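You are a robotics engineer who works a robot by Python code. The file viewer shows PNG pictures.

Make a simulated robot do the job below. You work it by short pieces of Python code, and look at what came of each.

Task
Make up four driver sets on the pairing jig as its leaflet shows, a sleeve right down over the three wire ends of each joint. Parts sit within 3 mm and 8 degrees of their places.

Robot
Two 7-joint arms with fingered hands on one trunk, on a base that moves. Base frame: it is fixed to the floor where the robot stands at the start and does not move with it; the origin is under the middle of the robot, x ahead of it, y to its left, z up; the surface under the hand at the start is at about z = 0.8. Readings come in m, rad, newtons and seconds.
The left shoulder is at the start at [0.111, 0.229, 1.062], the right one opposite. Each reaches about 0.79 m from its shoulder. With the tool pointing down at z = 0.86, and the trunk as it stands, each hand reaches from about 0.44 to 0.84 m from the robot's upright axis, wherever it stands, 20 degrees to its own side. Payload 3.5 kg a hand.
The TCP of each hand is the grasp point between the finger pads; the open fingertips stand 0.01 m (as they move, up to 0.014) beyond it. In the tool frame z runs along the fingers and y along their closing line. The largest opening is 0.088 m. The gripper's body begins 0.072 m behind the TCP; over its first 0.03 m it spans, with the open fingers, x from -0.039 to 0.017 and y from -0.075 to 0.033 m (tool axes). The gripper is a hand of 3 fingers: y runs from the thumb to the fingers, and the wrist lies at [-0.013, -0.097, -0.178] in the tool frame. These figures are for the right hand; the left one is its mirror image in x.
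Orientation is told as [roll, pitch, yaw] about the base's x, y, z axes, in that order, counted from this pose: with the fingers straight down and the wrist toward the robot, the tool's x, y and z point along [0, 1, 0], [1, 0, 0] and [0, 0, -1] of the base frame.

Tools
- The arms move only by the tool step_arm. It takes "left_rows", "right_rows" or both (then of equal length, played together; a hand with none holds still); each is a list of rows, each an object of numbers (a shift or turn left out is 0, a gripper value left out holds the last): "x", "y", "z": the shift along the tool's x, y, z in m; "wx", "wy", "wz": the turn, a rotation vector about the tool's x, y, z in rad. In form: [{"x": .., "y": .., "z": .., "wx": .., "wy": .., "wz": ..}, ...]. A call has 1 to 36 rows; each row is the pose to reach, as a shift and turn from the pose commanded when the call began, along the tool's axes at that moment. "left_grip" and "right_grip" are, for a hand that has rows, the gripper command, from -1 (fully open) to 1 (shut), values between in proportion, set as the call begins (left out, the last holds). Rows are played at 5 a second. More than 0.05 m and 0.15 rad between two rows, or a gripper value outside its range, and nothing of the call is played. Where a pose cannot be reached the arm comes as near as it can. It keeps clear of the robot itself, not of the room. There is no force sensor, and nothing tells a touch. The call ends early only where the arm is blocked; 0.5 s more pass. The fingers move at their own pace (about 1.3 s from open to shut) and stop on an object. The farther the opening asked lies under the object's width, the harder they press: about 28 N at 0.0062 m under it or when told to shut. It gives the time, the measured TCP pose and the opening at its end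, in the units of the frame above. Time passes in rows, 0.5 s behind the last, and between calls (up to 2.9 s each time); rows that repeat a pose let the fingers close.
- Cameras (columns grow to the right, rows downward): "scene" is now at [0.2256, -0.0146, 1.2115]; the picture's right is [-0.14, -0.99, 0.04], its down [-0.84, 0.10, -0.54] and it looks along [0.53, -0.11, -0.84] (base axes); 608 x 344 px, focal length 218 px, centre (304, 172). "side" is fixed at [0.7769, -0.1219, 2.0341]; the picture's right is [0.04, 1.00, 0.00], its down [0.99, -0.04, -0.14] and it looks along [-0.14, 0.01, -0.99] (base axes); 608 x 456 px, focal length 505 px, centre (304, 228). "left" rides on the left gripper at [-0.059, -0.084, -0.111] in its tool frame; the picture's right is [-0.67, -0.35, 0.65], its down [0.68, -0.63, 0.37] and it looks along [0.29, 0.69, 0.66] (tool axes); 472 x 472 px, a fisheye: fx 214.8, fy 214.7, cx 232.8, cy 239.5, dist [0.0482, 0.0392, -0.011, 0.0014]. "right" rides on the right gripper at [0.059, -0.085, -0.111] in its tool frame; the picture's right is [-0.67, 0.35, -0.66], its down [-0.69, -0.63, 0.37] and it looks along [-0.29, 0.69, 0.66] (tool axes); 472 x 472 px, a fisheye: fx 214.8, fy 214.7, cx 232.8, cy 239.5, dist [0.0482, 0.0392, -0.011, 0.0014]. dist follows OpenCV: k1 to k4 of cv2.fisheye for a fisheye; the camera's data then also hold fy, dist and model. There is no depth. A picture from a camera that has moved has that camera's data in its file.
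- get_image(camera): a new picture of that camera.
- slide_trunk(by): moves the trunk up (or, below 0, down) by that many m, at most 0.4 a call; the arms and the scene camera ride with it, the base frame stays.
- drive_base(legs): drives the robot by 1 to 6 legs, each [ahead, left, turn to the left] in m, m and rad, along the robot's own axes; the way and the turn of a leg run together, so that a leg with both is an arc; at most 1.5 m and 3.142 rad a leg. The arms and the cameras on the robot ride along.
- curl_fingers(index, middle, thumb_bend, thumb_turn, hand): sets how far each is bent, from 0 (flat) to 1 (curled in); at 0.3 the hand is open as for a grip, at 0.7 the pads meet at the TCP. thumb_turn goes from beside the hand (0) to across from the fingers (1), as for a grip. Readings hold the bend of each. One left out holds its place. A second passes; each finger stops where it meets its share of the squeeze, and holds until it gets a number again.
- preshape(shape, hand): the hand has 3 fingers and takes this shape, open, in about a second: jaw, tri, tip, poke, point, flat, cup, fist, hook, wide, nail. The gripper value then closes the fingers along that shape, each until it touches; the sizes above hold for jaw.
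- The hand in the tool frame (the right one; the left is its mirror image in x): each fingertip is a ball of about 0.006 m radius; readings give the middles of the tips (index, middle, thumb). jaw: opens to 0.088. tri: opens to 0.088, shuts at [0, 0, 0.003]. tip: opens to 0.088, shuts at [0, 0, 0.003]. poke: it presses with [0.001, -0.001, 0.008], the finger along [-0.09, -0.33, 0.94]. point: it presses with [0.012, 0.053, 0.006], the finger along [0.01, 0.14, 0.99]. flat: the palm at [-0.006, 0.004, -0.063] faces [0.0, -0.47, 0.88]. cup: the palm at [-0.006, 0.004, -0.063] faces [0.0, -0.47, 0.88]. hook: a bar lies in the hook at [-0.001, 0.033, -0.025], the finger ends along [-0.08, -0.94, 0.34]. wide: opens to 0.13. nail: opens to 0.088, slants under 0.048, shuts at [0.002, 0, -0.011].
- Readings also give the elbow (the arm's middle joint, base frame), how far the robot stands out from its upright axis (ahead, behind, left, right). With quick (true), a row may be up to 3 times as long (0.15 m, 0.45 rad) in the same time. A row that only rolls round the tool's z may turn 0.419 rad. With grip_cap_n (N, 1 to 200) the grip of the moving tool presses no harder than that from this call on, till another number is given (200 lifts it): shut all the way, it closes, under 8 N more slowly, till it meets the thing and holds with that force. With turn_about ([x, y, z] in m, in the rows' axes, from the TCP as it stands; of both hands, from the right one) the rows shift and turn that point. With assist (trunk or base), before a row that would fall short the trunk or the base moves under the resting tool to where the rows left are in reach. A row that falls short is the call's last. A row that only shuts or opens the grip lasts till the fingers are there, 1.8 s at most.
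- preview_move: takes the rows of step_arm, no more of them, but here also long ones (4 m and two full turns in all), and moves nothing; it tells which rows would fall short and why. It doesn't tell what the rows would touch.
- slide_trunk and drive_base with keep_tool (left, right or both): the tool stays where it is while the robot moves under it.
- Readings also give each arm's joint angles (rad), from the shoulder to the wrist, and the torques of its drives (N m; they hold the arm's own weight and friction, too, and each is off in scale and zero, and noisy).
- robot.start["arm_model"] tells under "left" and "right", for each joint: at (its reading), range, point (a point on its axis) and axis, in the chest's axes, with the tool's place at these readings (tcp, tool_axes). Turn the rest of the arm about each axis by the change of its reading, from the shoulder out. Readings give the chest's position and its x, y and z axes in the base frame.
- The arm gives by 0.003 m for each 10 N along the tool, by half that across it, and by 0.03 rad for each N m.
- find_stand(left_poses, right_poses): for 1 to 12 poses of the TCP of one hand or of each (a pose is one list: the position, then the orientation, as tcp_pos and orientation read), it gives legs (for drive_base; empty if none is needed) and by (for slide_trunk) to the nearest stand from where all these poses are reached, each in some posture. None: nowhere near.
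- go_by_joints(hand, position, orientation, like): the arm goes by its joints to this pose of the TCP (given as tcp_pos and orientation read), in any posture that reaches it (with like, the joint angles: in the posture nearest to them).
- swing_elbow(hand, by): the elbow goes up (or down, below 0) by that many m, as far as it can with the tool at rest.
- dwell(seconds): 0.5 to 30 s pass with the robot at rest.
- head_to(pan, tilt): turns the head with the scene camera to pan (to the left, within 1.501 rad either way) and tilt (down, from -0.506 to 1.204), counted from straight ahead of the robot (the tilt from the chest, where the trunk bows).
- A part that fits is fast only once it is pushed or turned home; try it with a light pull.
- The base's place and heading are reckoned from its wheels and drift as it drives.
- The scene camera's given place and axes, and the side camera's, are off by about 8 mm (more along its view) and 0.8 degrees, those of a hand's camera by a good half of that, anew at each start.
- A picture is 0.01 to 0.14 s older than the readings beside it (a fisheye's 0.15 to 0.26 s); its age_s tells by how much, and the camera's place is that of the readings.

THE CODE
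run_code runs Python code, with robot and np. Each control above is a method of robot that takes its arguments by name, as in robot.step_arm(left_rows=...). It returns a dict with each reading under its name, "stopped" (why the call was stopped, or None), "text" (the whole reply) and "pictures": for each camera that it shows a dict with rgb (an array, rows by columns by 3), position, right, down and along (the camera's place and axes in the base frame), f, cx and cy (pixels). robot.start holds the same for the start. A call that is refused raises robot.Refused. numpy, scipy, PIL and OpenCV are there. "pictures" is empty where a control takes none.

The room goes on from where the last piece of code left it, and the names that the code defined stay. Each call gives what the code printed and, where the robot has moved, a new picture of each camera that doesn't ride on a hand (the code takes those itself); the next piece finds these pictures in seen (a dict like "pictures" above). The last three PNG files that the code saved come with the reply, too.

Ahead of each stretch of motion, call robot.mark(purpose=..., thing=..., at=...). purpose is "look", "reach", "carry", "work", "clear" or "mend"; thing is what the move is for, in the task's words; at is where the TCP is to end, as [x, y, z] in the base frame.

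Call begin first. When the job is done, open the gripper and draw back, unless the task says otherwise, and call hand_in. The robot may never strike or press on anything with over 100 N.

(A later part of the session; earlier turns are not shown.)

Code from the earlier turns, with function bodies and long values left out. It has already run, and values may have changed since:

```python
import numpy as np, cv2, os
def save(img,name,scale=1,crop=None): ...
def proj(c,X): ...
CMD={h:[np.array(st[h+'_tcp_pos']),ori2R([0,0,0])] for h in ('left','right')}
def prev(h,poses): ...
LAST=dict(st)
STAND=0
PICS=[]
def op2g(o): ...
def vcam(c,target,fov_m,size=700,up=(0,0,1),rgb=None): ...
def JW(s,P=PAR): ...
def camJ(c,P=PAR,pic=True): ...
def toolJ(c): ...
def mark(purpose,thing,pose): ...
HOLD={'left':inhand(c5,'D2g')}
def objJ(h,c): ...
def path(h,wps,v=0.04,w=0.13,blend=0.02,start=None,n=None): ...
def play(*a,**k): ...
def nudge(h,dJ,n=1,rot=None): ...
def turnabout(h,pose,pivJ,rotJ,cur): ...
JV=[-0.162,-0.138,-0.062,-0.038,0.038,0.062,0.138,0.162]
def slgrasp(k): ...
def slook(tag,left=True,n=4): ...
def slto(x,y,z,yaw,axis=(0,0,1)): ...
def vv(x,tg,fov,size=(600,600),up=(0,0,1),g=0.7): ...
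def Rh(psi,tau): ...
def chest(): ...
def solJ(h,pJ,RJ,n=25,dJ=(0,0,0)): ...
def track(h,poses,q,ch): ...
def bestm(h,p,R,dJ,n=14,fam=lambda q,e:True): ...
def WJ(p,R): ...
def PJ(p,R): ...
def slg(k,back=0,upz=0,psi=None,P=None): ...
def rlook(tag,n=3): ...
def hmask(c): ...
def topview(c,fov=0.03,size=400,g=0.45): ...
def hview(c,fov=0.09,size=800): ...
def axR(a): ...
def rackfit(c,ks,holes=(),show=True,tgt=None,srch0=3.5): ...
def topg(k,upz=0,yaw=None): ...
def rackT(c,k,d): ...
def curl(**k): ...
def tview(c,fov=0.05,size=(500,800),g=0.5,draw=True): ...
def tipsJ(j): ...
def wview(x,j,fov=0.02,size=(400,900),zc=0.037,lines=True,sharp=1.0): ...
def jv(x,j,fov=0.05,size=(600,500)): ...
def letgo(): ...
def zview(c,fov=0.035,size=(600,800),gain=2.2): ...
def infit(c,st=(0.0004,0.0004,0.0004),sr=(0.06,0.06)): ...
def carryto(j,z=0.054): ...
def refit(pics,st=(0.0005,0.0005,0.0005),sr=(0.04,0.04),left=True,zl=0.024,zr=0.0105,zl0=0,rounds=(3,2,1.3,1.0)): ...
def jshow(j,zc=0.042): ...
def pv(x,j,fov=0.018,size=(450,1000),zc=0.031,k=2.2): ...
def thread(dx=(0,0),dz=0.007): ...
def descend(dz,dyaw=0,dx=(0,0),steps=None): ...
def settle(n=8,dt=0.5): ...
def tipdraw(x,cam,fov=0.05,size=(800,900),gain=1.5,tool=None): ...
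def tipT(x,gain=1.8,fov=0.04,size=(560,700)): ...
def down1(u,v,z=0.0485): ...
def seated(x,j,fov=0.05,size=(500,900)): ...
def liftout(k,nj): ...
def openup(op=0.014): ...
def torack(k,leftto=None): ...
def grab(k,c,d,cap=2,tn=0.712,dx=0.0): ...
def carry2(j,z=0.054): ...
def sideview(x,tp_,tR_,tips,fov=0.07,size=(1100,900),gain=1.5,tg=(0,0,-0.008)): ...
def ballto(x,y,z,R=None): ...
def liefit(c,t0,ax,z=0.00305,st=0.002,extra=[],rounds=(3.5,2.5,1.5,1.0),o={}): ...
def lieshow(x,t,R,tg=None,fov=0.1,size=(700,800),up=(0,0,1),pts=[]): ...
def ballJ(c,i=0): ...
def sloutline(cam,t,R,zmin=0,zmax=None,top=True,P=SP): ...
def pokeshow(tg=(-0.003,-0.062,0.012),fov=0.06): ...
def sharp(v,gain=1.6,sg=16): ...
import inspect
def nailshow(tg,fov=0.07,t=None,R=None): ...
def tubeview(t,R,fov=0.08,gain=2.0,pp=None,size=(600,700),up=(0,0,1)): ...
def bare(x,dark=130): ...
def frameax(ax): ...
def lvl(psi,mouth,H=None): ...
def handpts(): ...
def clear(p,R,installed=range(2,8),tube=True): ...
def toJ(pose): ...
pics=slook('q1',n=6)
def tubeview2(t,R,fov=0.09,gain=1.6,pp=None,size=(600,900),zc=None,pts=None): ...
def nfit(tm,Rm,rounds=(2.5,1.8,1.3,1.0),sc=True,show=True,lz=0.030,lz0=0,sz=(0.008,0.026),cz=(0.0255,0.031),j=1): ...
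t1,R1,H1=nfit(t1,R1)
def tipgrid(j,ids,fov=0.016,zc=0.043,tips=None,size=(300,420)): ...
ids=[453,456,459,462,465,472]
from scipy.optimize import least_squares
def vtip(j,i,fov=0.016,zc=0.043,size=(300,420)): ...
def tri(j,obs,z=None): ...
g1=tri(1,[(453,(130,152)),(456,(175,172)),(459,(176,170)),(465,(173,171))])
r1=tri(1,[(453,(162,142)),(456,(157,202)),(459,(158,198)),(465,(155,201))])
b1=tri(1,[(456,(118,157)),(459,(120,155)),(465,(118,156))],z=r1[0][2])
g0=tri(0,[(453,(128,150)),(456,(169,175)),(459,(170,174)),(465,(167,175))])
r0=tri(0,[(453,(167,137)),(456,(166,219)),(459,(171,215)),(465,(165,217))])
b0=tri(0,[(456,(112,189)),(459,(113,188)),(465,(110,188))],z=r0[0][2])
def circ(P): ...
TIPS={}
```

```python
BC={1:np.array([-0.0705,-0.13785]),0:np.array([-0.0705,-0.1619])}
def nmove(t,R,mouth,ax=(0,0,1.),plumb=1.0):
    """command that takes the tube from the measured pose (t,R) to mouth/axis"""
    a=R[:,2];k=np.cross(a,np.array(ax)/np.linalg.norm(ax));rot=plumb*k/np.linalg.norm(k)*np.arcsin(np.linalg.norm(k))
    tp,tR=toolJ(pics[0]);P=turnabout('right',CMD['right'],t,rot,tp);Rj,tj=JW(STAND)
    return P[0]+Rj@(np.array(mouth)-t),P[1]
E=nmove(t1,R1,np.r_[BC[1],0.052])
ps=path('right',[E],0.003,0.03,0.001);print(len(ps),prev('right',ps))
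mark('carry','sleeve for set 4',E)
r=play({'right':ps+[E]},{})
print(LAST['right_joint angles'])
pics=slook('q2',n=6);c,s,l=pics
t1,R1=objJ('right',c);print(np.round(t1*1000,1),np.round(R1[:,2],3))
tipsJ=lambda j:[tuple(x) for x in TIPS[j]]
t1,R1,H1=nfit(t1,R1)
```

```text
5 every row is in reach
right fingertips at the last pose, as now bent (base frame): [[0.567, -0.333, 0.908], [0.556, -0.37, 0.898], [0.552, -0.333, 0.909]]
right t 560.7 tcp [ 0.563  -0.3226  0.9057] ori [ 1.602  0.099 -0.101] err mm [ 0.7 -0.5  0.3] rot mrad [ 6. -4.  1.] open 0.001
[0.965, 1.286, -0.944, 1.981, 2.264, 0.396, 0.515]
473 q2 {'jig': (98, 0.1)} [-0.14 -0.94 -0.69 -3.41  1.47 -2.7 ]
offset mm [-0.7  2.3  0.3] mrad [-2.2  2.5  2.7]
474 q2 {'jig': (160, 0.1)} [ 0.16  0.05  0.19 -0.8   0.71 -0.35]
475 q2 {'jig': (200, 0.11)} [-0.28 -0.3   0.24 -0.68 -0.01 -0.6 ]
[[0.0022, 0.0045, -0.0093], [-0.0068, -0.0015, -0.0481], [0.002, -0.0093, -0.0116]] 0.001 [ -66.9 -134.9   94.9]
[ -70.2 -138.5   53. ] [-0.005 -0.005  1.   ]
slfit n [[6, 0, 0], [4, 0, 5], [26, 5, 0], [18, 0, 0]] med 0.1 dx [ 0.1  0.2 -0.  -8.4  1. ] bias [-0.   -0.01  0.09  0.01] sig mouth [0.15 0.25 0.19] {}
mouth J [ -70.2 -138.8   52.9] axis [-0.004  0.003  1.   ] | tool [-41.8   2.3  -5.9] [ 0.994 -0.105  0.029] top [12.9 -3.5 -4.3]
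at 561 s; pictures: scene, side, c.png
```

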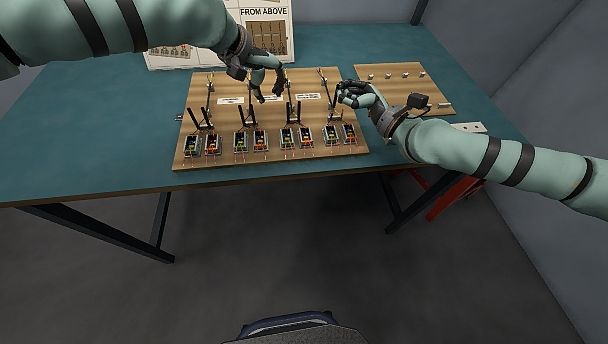

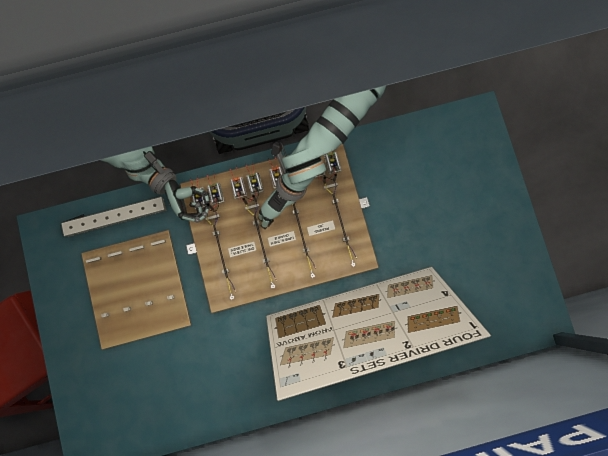

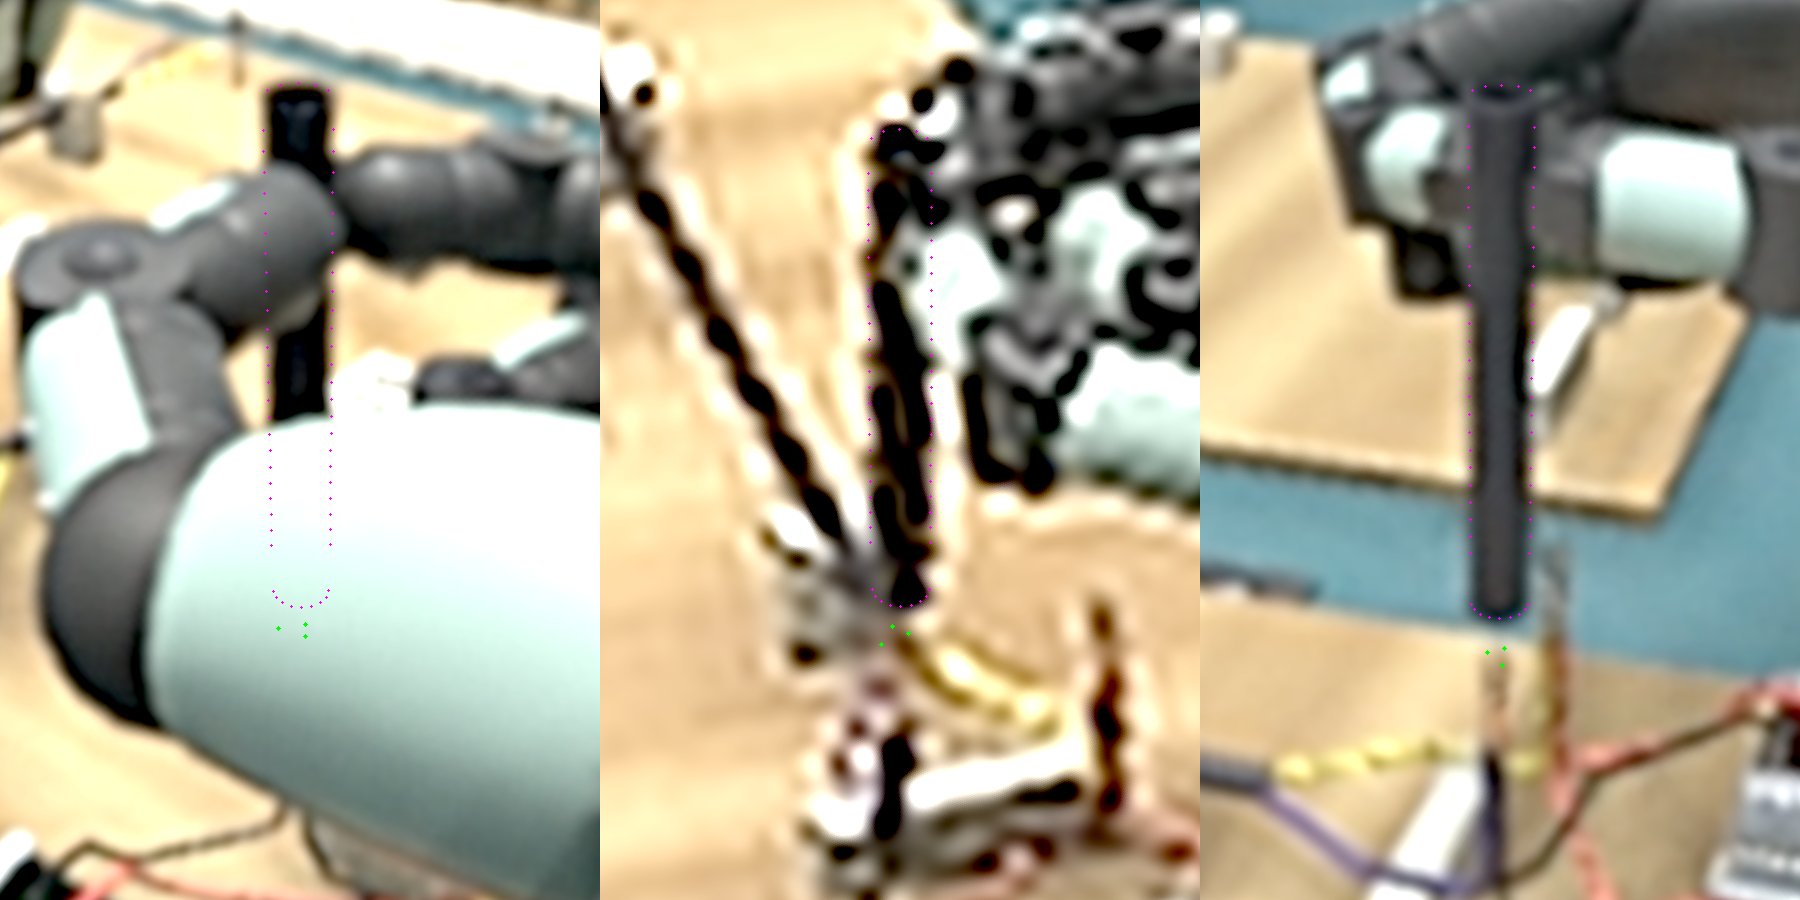

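```python
HOLD['right']=H1
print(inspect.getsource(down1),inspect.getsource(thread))
ps=[nudge('right',[-0.0003,0.0009,-0.002]),nudge('right',[-0.0003,0.0009,-0.0038])]
mark('carry','sleeve for set 4',ps[-1])
r=play({'right':ps+[ps[-1]]},{})
pics=slook('q3',n=6);c,s,l=pics
t1,R1=objJ('right',c);print(np.round(t1*1000,1),np.round(R1[:,2],3))
t1,R1,H1=nfit(t1,R1)
```

```text
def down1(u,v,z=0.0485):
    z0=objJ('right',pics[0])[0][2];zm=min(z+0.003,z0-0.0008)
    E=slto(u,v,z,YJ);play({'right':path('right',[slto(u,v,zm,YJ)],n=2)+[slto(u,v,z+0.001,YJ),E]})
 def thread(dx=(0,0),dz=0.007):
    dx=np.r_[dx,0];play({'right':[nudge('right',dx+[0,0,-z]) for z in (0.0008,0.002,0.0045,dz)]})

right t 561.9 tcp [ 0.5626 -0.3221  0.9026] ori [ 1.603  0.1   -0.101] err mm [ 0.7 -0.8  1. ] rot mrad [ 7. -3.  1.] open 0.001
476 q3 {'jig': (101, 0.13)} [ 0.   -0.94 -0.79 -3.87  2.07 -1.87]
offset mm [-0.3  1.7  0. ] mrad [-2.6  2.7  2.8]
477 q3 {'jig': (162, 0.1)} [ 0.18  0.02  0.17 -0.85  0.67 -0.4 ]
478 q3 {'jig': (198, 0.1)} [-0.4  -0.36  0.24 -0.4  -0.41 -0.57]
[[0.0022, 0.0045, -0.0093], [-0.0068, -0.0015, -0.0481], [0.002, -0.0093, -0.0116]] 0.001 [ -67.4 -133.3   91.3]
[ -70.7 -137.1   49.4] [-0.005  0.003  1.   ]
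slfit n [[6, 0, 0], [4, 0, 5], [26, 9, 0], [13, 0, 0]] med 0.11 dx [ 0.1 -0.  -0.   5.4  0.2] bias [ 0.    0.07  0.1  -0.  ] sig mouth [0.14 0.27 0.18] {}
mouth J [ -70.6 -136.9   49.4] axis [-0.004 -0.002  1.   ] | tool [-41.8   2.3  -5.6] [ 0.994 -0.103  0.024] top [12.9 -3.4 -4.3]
at 562 s; pictures: scene, side, c.png
```

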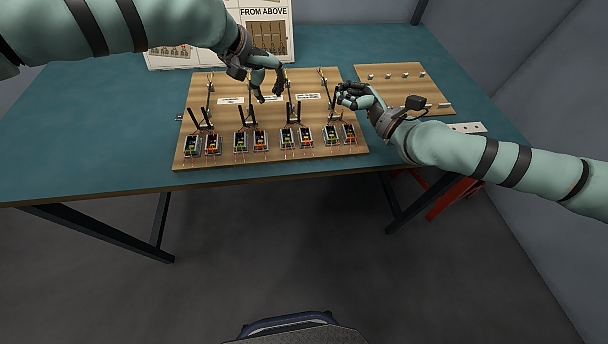

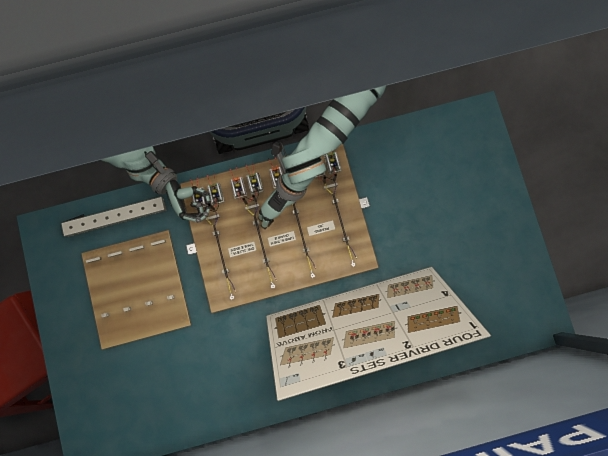

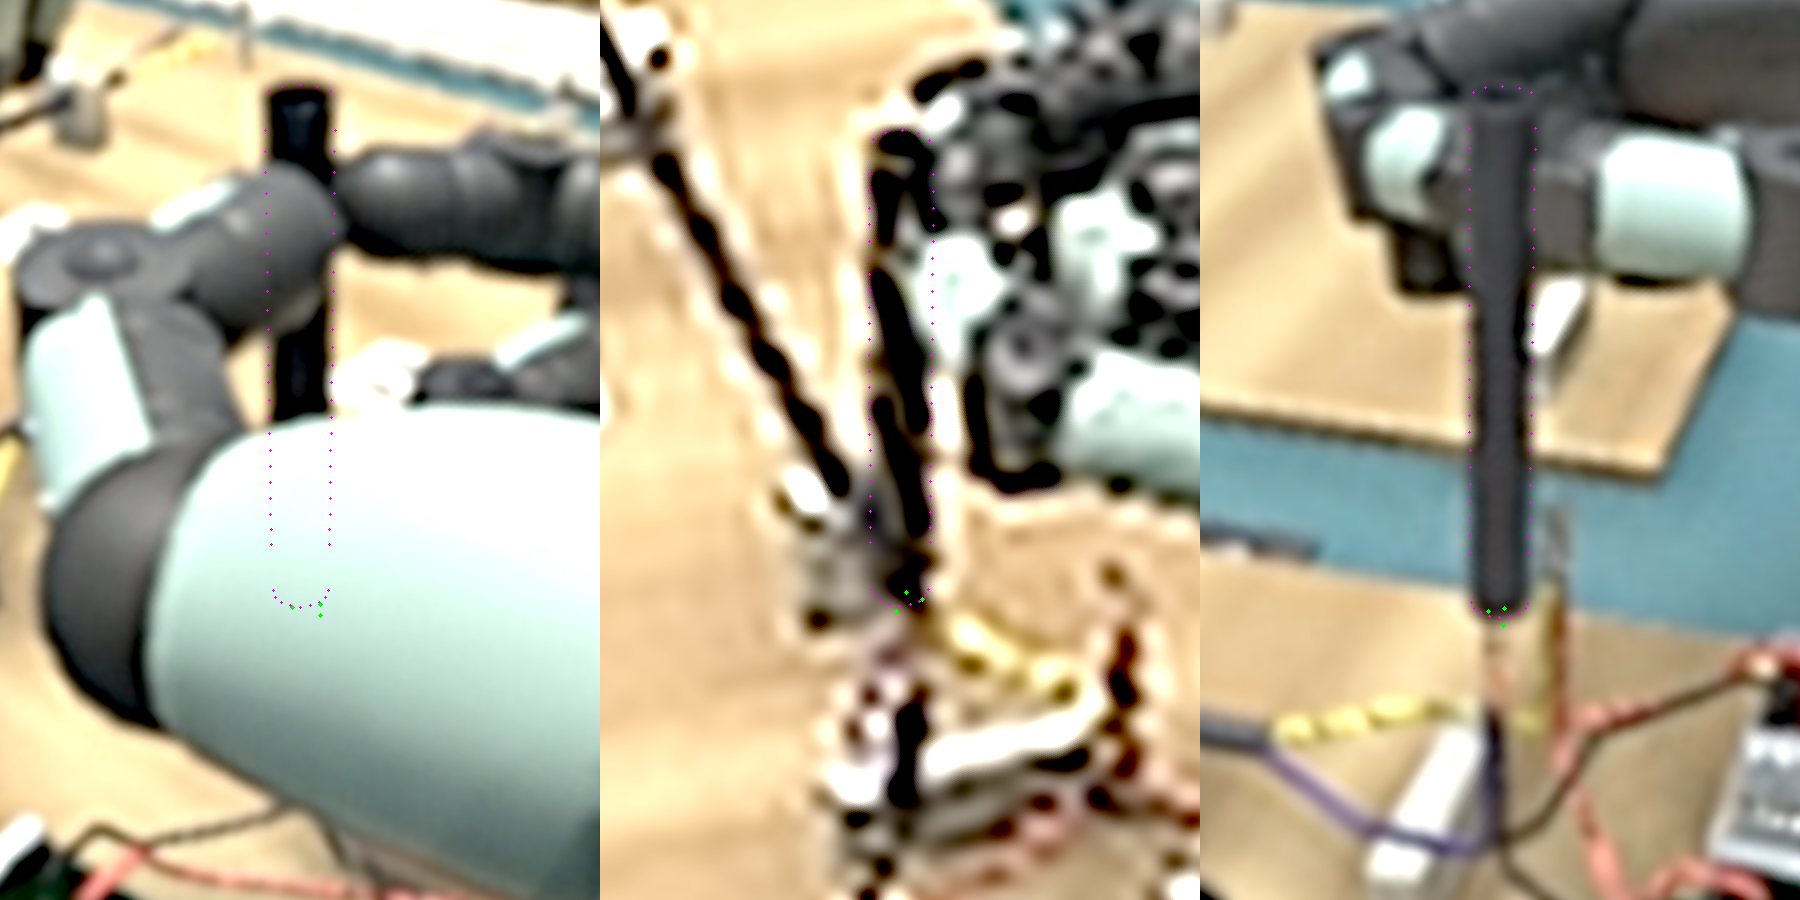

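```python
ps=[nudge('right',[0.0001,-0.0007,-0.0011])]
r=play({'right':ps+[ps[-1]]},{})
pics=slook('q4',n=6);c,s,l=pics
t1,R1=objJ('right',c);print(np.round(t1*1000,1),np.round(R1[:,2],3))
t1,R1,H1=nfit(t1,R1)
```

```text
right t 563.0 tcp [ 0.5619 -0.323   0.9015] ori [ 1.604  0.098 -0.103] err mm [-0.2 -1.1  1. ] rot mrad [ 8. -5. -1.] open 0.001
479 q4 {'jig': (104, 0.13)} [ 0.69 -0.83 -0.98 -4.51  1.33 -2.01]
offset mm [-0.   1.9  0.4] mrad [-2.8  3.3  2.7]
480 q4 {'jig': (162, 0.1)} [ 0.18  0.04  0.12 -0.74  0.66 -0.27]
481 q4 {'jig': (199, 0.12)} [-0.31 -0.32  0.24 -0.41 -0.18 -0.62]
[[0.0022, 0.0045, -0.0093], [-0.0068, -0.0015, -0.0481], [0.002, -0.0093, -0.0116]] 0.001 [ -67.7 -134.1   89.8]
[ -71.  -138.    47.9] [-0.005  0.003  1.   ]
slfit n [[6, 0, 0], [4, 0, 5], [26, 9, 0], [16, 0, 0]] med 0.13 dx [ 0.3  0.1 -0.1  1.   5.4] bias [ 0.02  0.08  0.1  -0.02] sig mouth [0.14 0.26 0.18] {}
mouth J [ -70.9 -137.8   47.8] axis [0.    0.002 1.   ] | tool [-41.9   2.3  -5.7] [ 0.995 -0.099  0.03 ] top [12.8 -3.2 -4.1]
at 563 s; pictures: scene, side, c.png
```

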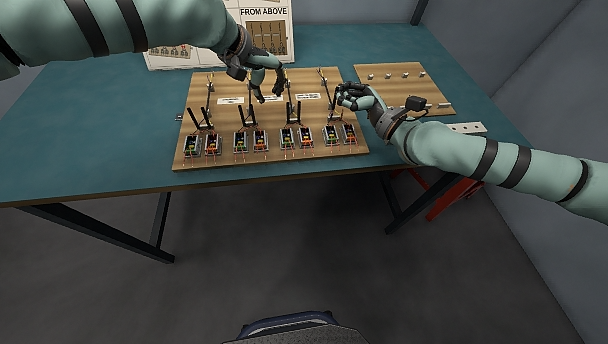

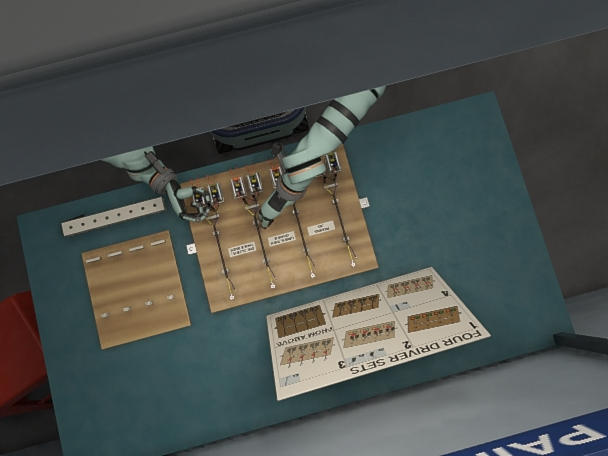

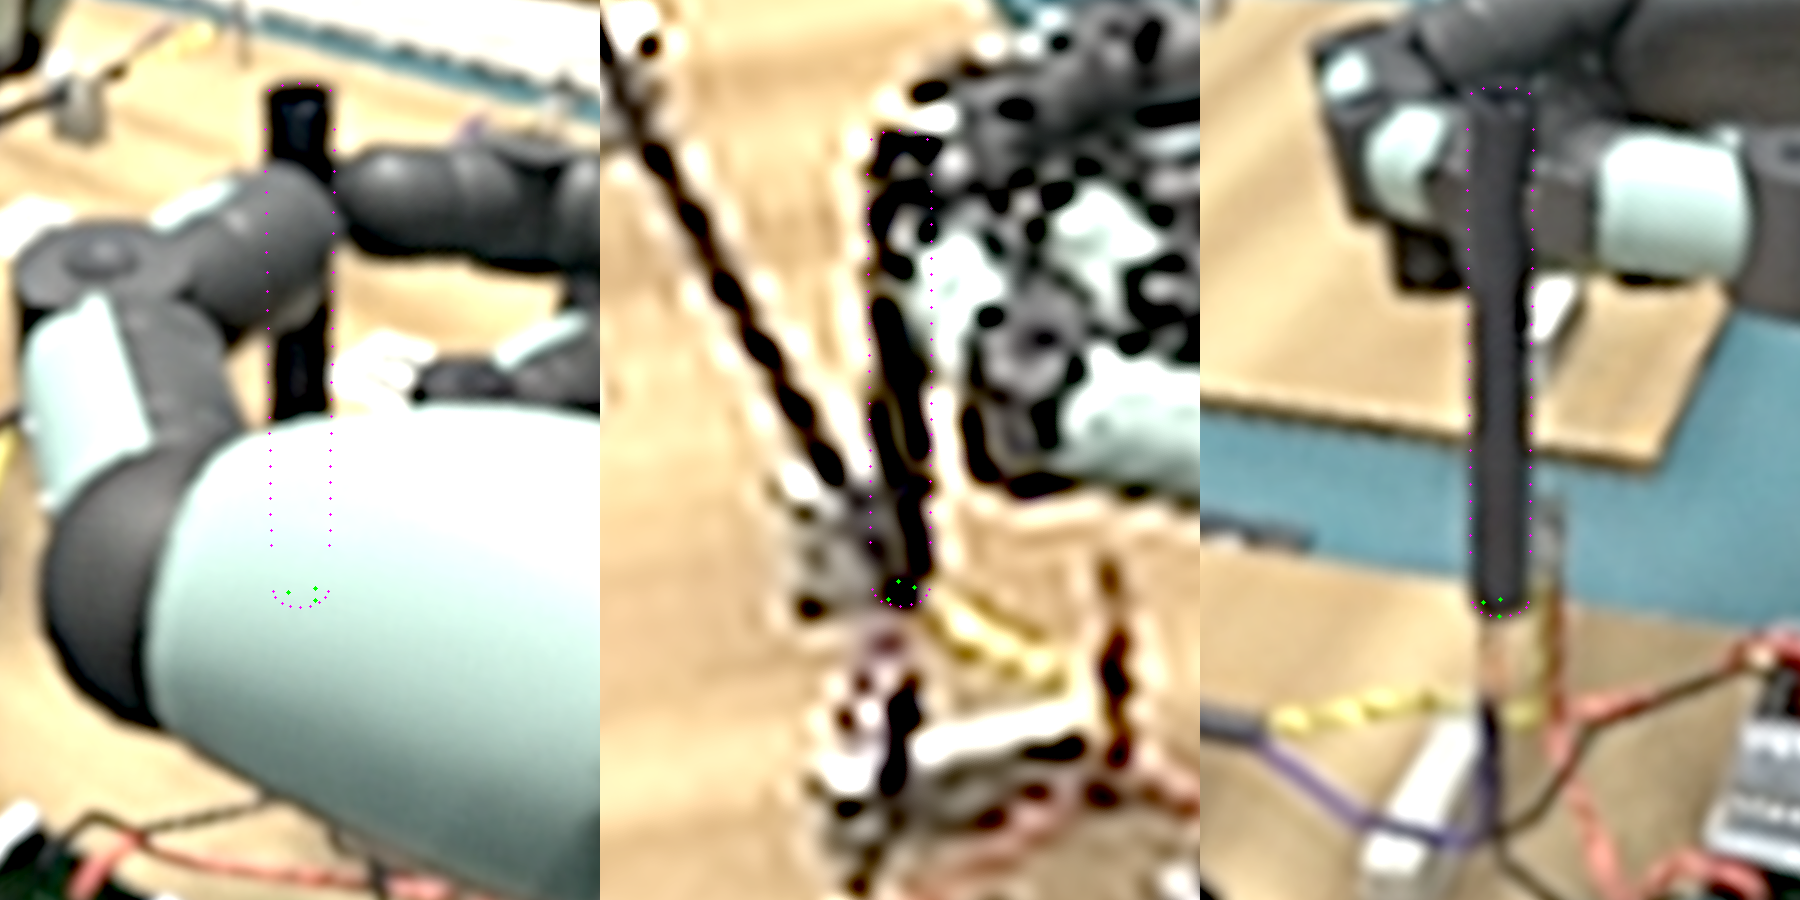

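```python
mark('work','sleeve over the three wire ends',nudge('right',[0,0,-0.02]))
thread((0.00035,0.0),0.006)
pics=slook('q5',n=6);c,s,l=pics
t1,R1=objJ('right',c);print(np.round(t1*1000,1),np.round(R1[:,2],3))
t1,R1,H1=nfit(t1,R1)
def jview(j,zc=0.036,fov=0.03):
    ims=[]
    for x in pics:
        v=vv(x,(-0.0702,JV[j],zc),fov,(600,800),g=0.6);im=np.ascontiguousarray(sharp(v,gain=1.2,sg=16))
        for k,tp in enumerate(tipsJ(j)):
            for z in (tp[2],tp[2]-0.012): cv2.circle(im,tuple(np.round(proj(v,np.array([tp[0],tp[1],z]))).astype(int)),3,[(255,0,0),(0,0,255),(0,200,0)][k],1)
        ims.append(im)
    save(np.hstack(ims),'d.png')
jview(1)
```

```text
right t 564.3 tcp [ 0.5631 -0.322   0.8969] ori [ 1.602  0.097 -0.101] err mm [ 0.7 -0.1  2.4] rot mrad [ 6. -6.  1.] open 0.001
482 q5 {'jig': (104, 0.12)} [-0.43 -1.24 -1.25 -3.99  1.83 -2.48]
offset mm [-0.2  1.3 -0.8] mrad [-0.9  2.8  2.7]
483 q5 {'jig': (159, 0.1)} [ 0.17  0.06  0.15 -0.78  0.69 -0.32]
484 q5 {'jig': (197, 0.11)} [-0.3  -0.34  0.25 -0.74 -0.   -0.58]
[[0.0022, 0.0045, -0.0093], [-0.0068, -0.0015, -0.0481], [0.002, -0.0093, -0.0116]] 0.001 [ -67.  -133.6   85.1]
[ -70.3 -137.5   43.2] [-0.004  0.005  1.   ]
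slfit n [[6, 0, 0], [4, 0, 5], [26, 9, 0], [12, 0, 0]] med 0.11 dx [-0.  -0.1 -0.   4.  -1.5] bias [ 0.    0.06  0.16 -0.06] sig mouth [0.14 0.27 0.19] {}
mouth J [ -70.3 -137.4   43.1] axis [-0.006  0.001  1.   ] | tool [-41.8   2.3  -5.8] [ 0.994 -0.105  0.025] top [12.9 -3.5 -4.4]
at 565 s; pictures: scene, side, c.png, d.png
```

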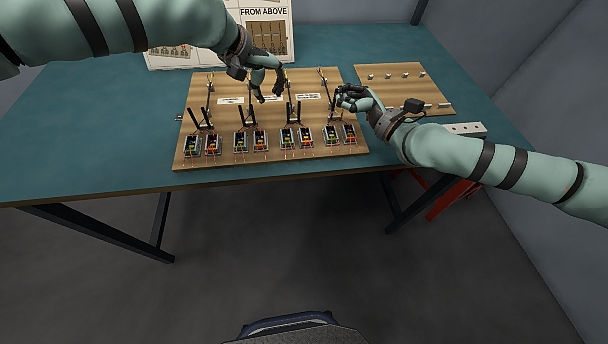

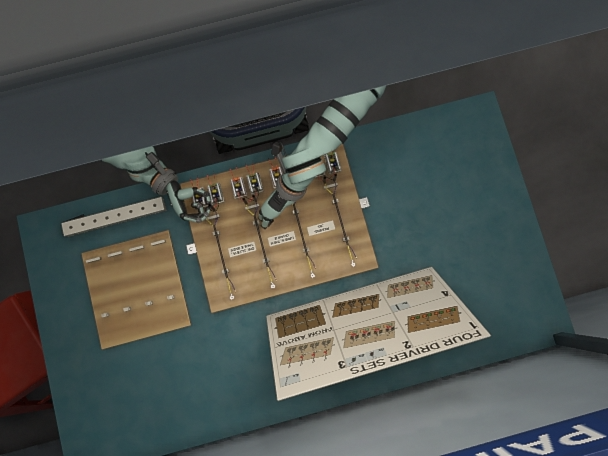

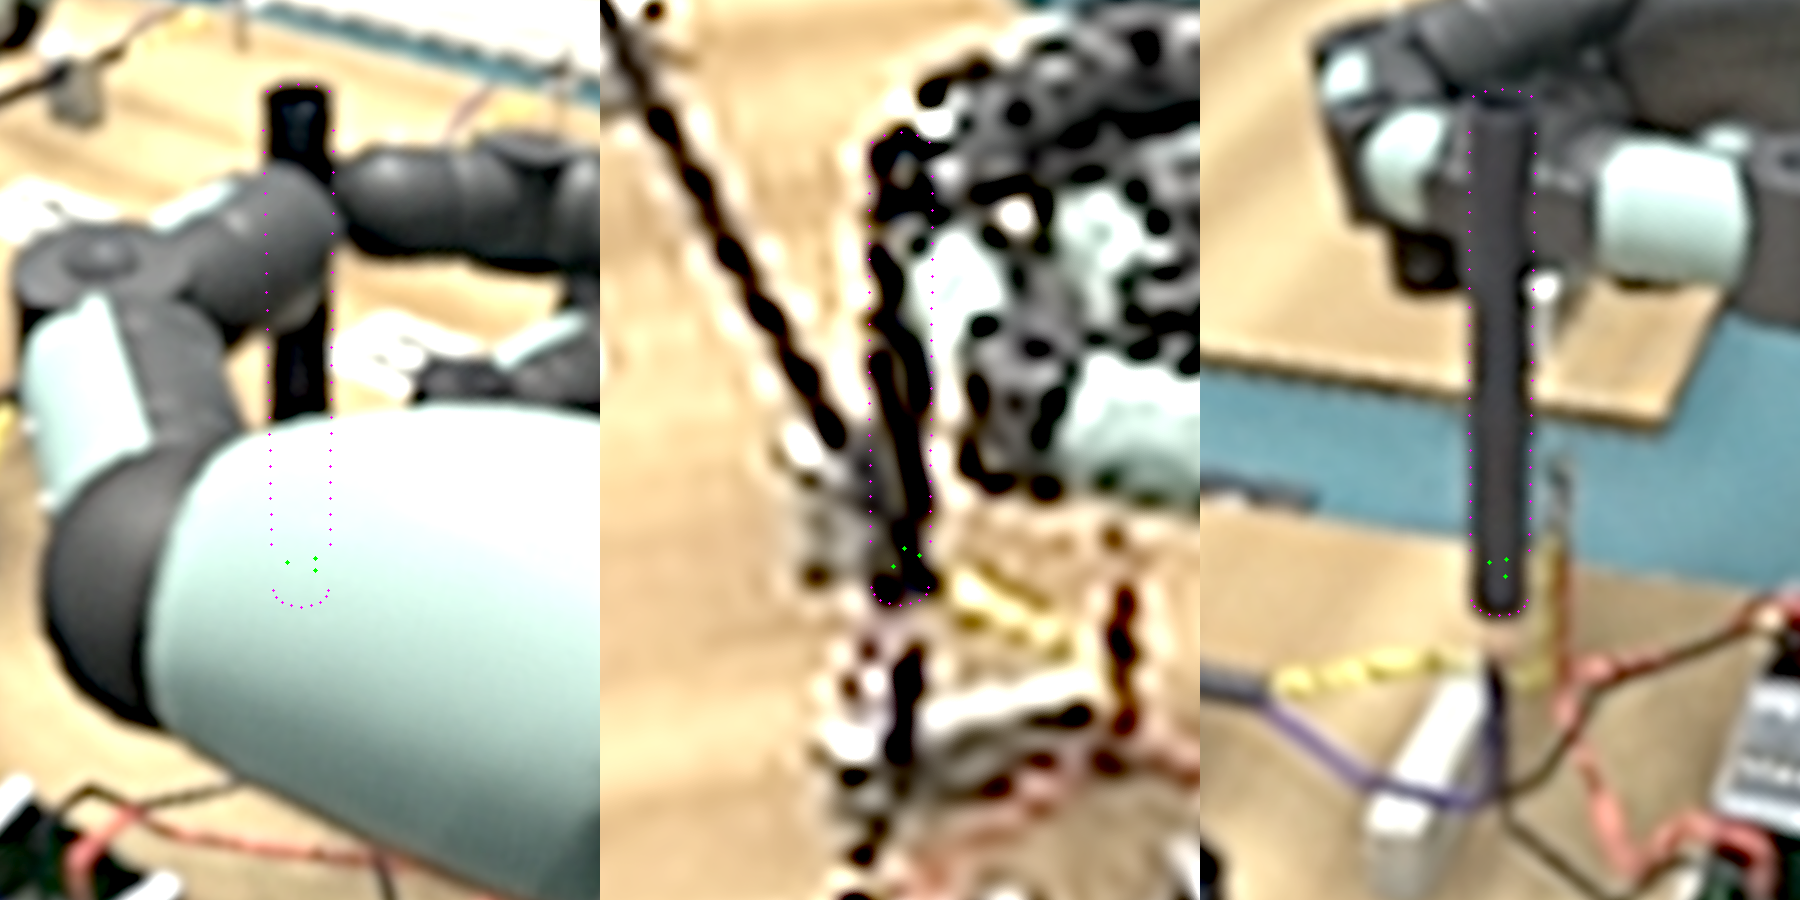

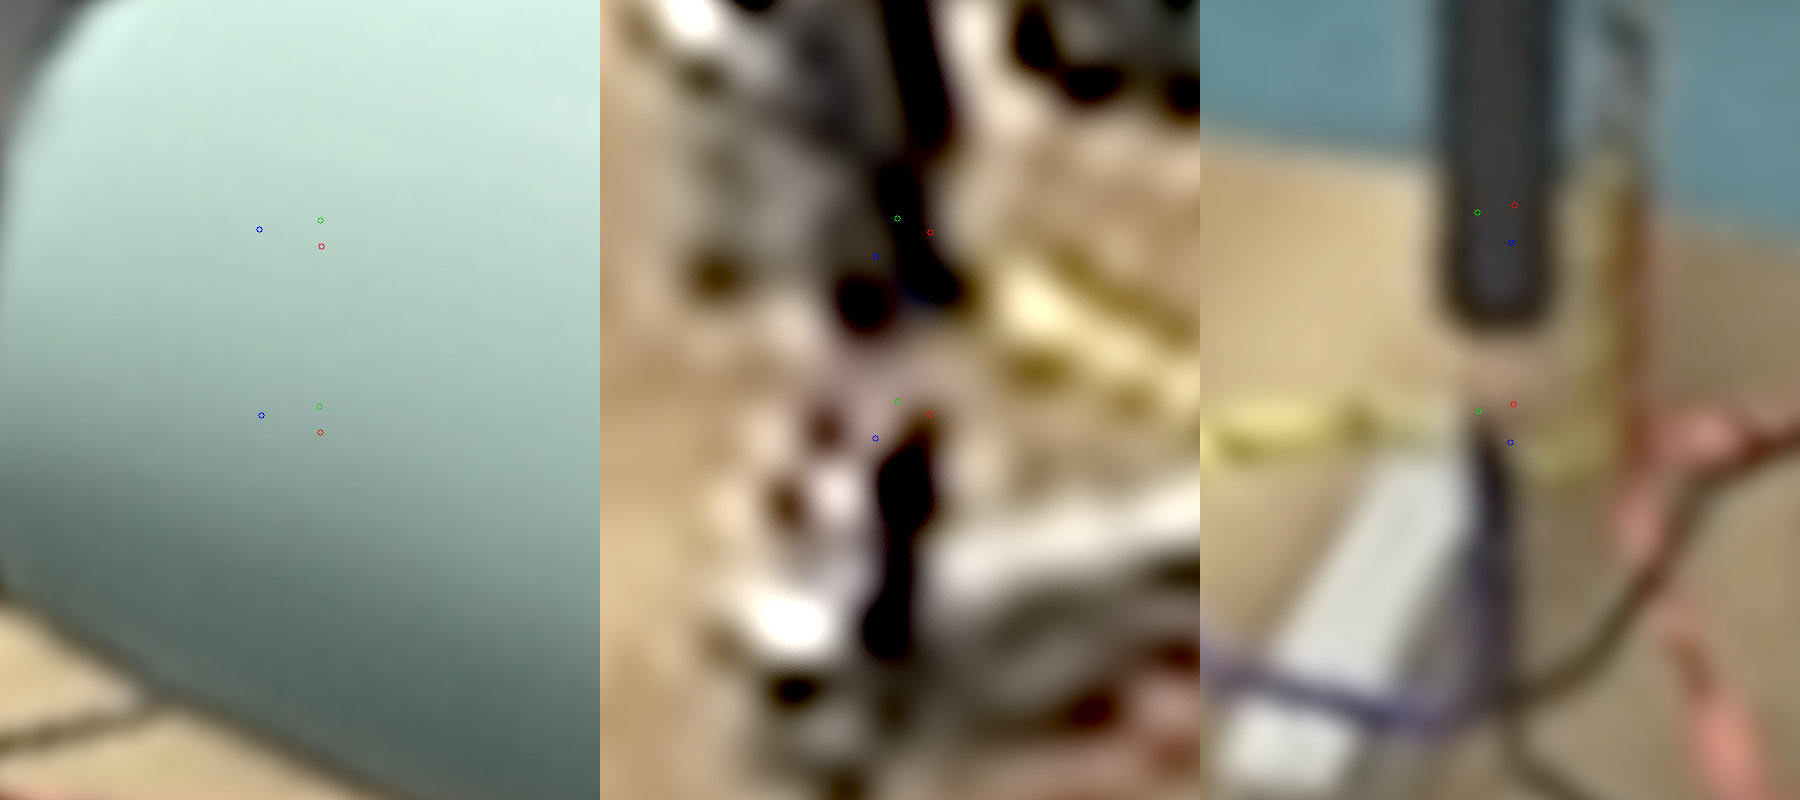

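```python
tp,tR=toolJ(pics[0])
for dz in (0.012,0.016,0.02,0.024,0.028): print(dz,clear(tp-[0,0,dz],tR,tube=False))
ps=[nudge('right',[-0.0001,-0.0004,-z]) for z in (0.002,0.005,0.008,0.011,0.014,0.016)]
mark('work','sleeve over the three wire ends',ps[-1])
r=play({'right':ps},{})
pics=slook('q6',n=6);c,s,l=pics
t1,R1=objJ('right',c);print(np.round(t1*1000,1),np.round(R1[:,2],3))
t1,R1,H1=nfit(t1,R1);jview(1,0.03,0.04)
```

```text
0.012 {'board': 28, 'sleeve': 70, 'wire': 7}
0.016 {'board': 24, 'sleeve': 70, 'wire': 4}
0.02 {'board': 20, 'sleeve': 70, 'wire': 2}
0.024 {'board': 16, 'sleeve': 70, 'wire': 0}
0.028 {'board': 12, 'sleeve': 70, 'wire': 0}
right t 566.3 tcp [ 0.5636 -0.3216  0.8798] ori [ 1.601  0.099 -0.101] err mm [1.2 0.7 1.3] rot mrad [ 5. -4.  1.] open 0.001
485 q6 {'jig': (128, 0.13)} [-0.68 -1.33 -1.77 -2.5   1.65 -1.53]
offset mm [-0.4  1.9  0.8] mrad [-3.8  2.2  2.4]
486 q6 {'jig': (159, 0.11)} [ 0.18  0.04  0.17 -0.86  0.7  -0.39]
487 q6 {'jig': (196, 0.1)} [-0.3  -0.31  0.22 -0.33 -0.25 -0.66]
[[0.0022, 0.0045, -0.0093], [-0.0068, -0.0015, -0.0481], [0.002, -0.0093, -0.0116]] 0.001 [ -67.  -134.6   67.5]
[ -70.3 -138.4   25.5] [-0.004  0.002  1.   ]
slfit n [[6, 0, 0], [4, 0, 5], [26, 8, 0], [17, 0, 0]] med 0.12 dx [ 0.2  0.  -0.1  8.   4.7] bias [0.02 0.15 0.09 0.06] sig mouth [0.16 0.27 0.21] {}
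mouth J [ -70.3 -138.    25.4] axis [ 0.    -0.006  1.   ] | tool [-41.9   2.2  -5.5] [ 0.995 -0.098  0.023] top [12.8 -3.2 -4.2]
at 567 s; pictures: scene, side, c.png, d.png
```

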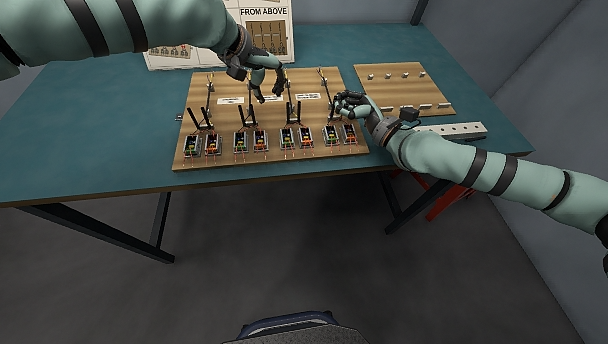

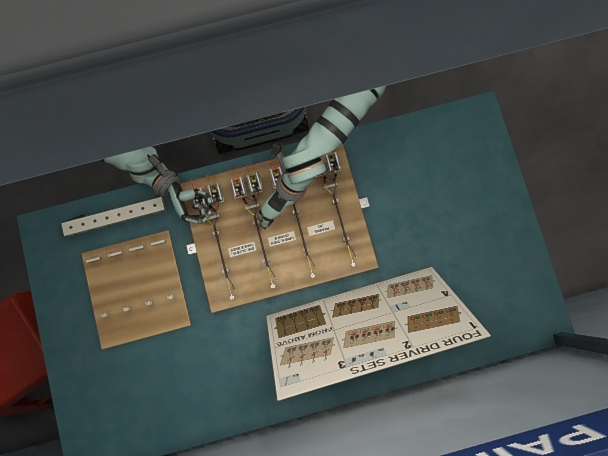

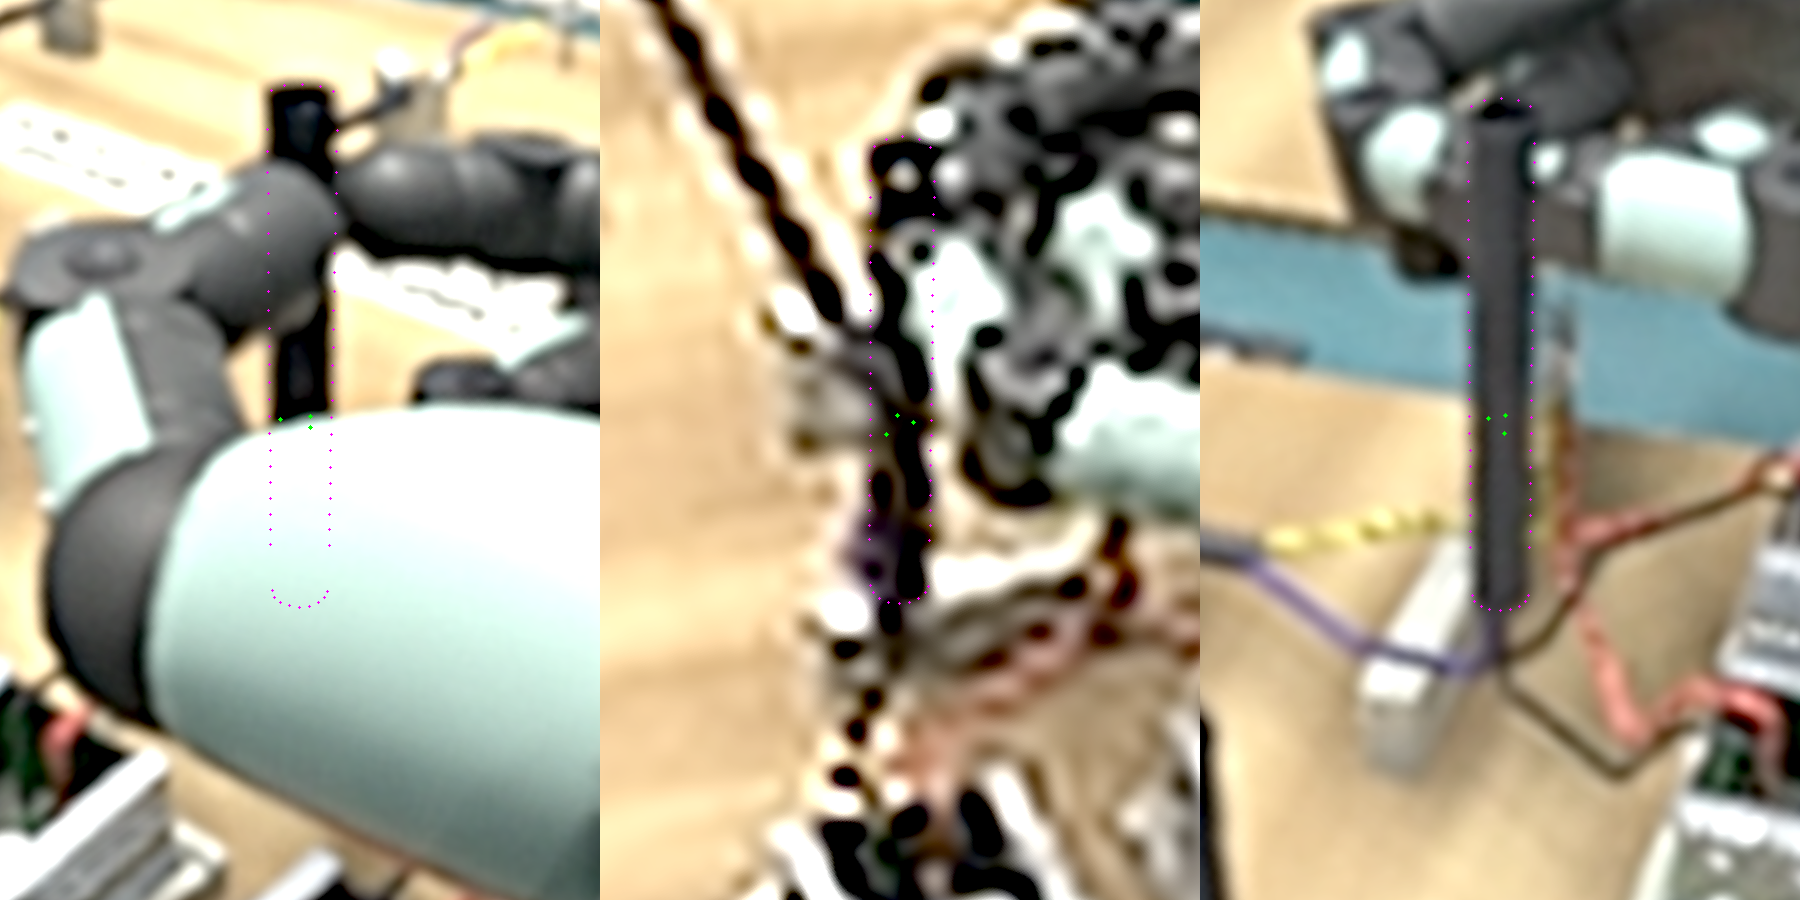

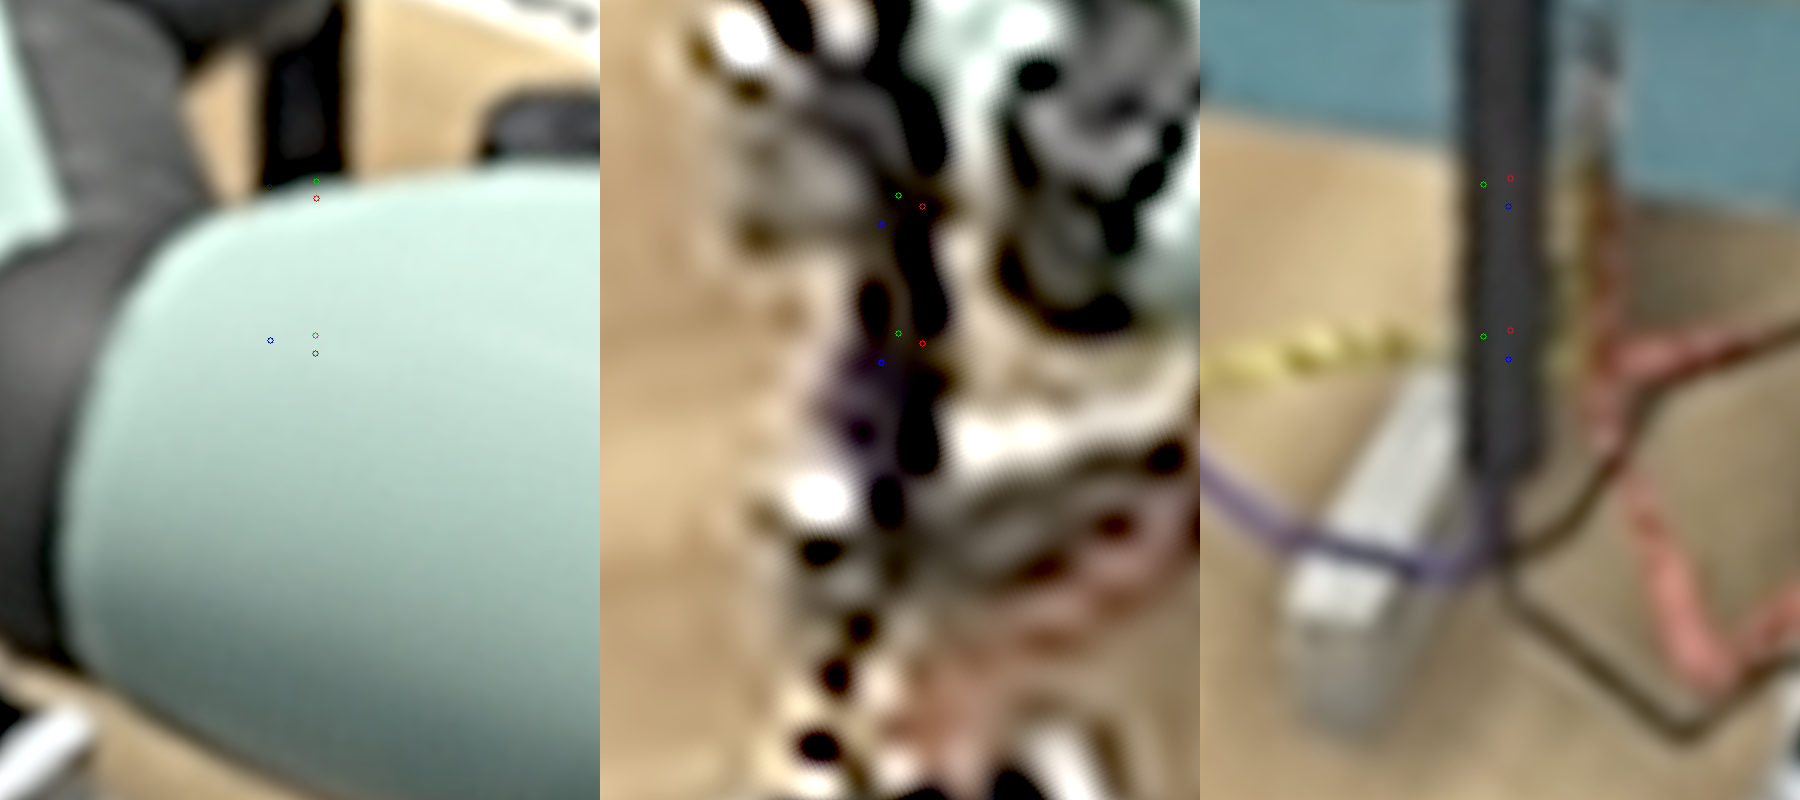

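```python
mark('clear','sleeve over the three wire ends',CMD['right'])
r=play({'right':[CMD['right']]},{'right':op2g(0.017)})
pics=slook('q7',n=6);c,s,l=pics
print(seated(l,1))
tubeview2(np.array([-0.0702,-0.138,0.0154]),np.eye(3),fov=0.06,pts=tipsJ(0))
```

```text
right t 568.2 tcp [ 0.5635 -0.3216  0.8799] ori [ 1.601  0.099 -0.101] err mm [1.1 0.7 1.4] rot mrad [ 5. -4.  1.] open 0.0195
488 q7 {'jig': (128, 0.12)} [-0.62 -1.44 -1.85 -2.43  1.54 -1.34]
offset mm [-0.5  1.9  0.9] mrad [-3.8  2.3  2.3]
489 q7 {'jig': (160, 0.11)} [ 0.15  0.04  0.17 -0.93  0.65 -0.34]
490 q7 {'jig': (196, 0.11)} [-0.31 -0.31  0.21 -0.38 -0.3  -0.65]
[[0.0022, 0.0147, -0.0107], [-0.0064, -0.0036, -0.0399], [0.0024, -0.0145, -0.0107]] 0.0181 [ -67.  -134.7   67.4]
[[[171 153 120]
  [170 153 120]
  [170 153 120]
  ...
  [ 55  52  47]
  [ 55  52  47]
  [ 55  52  47]]

 [[171 153 120]
  [171 153 121]
  [171 153 121]
  ...
  [ 55  52  47]
  [ 55  52  47]
  [ 55  52  47]]

 [[172 153 121]
  [172 153 121]
  [171 153 122]
  ...
  [ 55  52  47]
  [ 55  52  47]
  [ 55  52  47]]

 ...

 [[165 146 114]
  [165 146 114]
  [166 146 114]
  ...
  [ 78  82  73]
  [ 78  82  73]
  [ 78  82  74]]

 [[165 146 114]
  [165 146 114]
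  [165 146 114]
  ...
  [ 78  82  73]
  [ 78  82  74]
  [ 78  82  74]]

 [[165 146 114]
  [165 146 114]
  [165 146 114]
  ...
  [ 78  82  74]
  [ 78  82  74]
  [ 78  82  74]]]
at 569 s; pictures: scene, side, c.png
```

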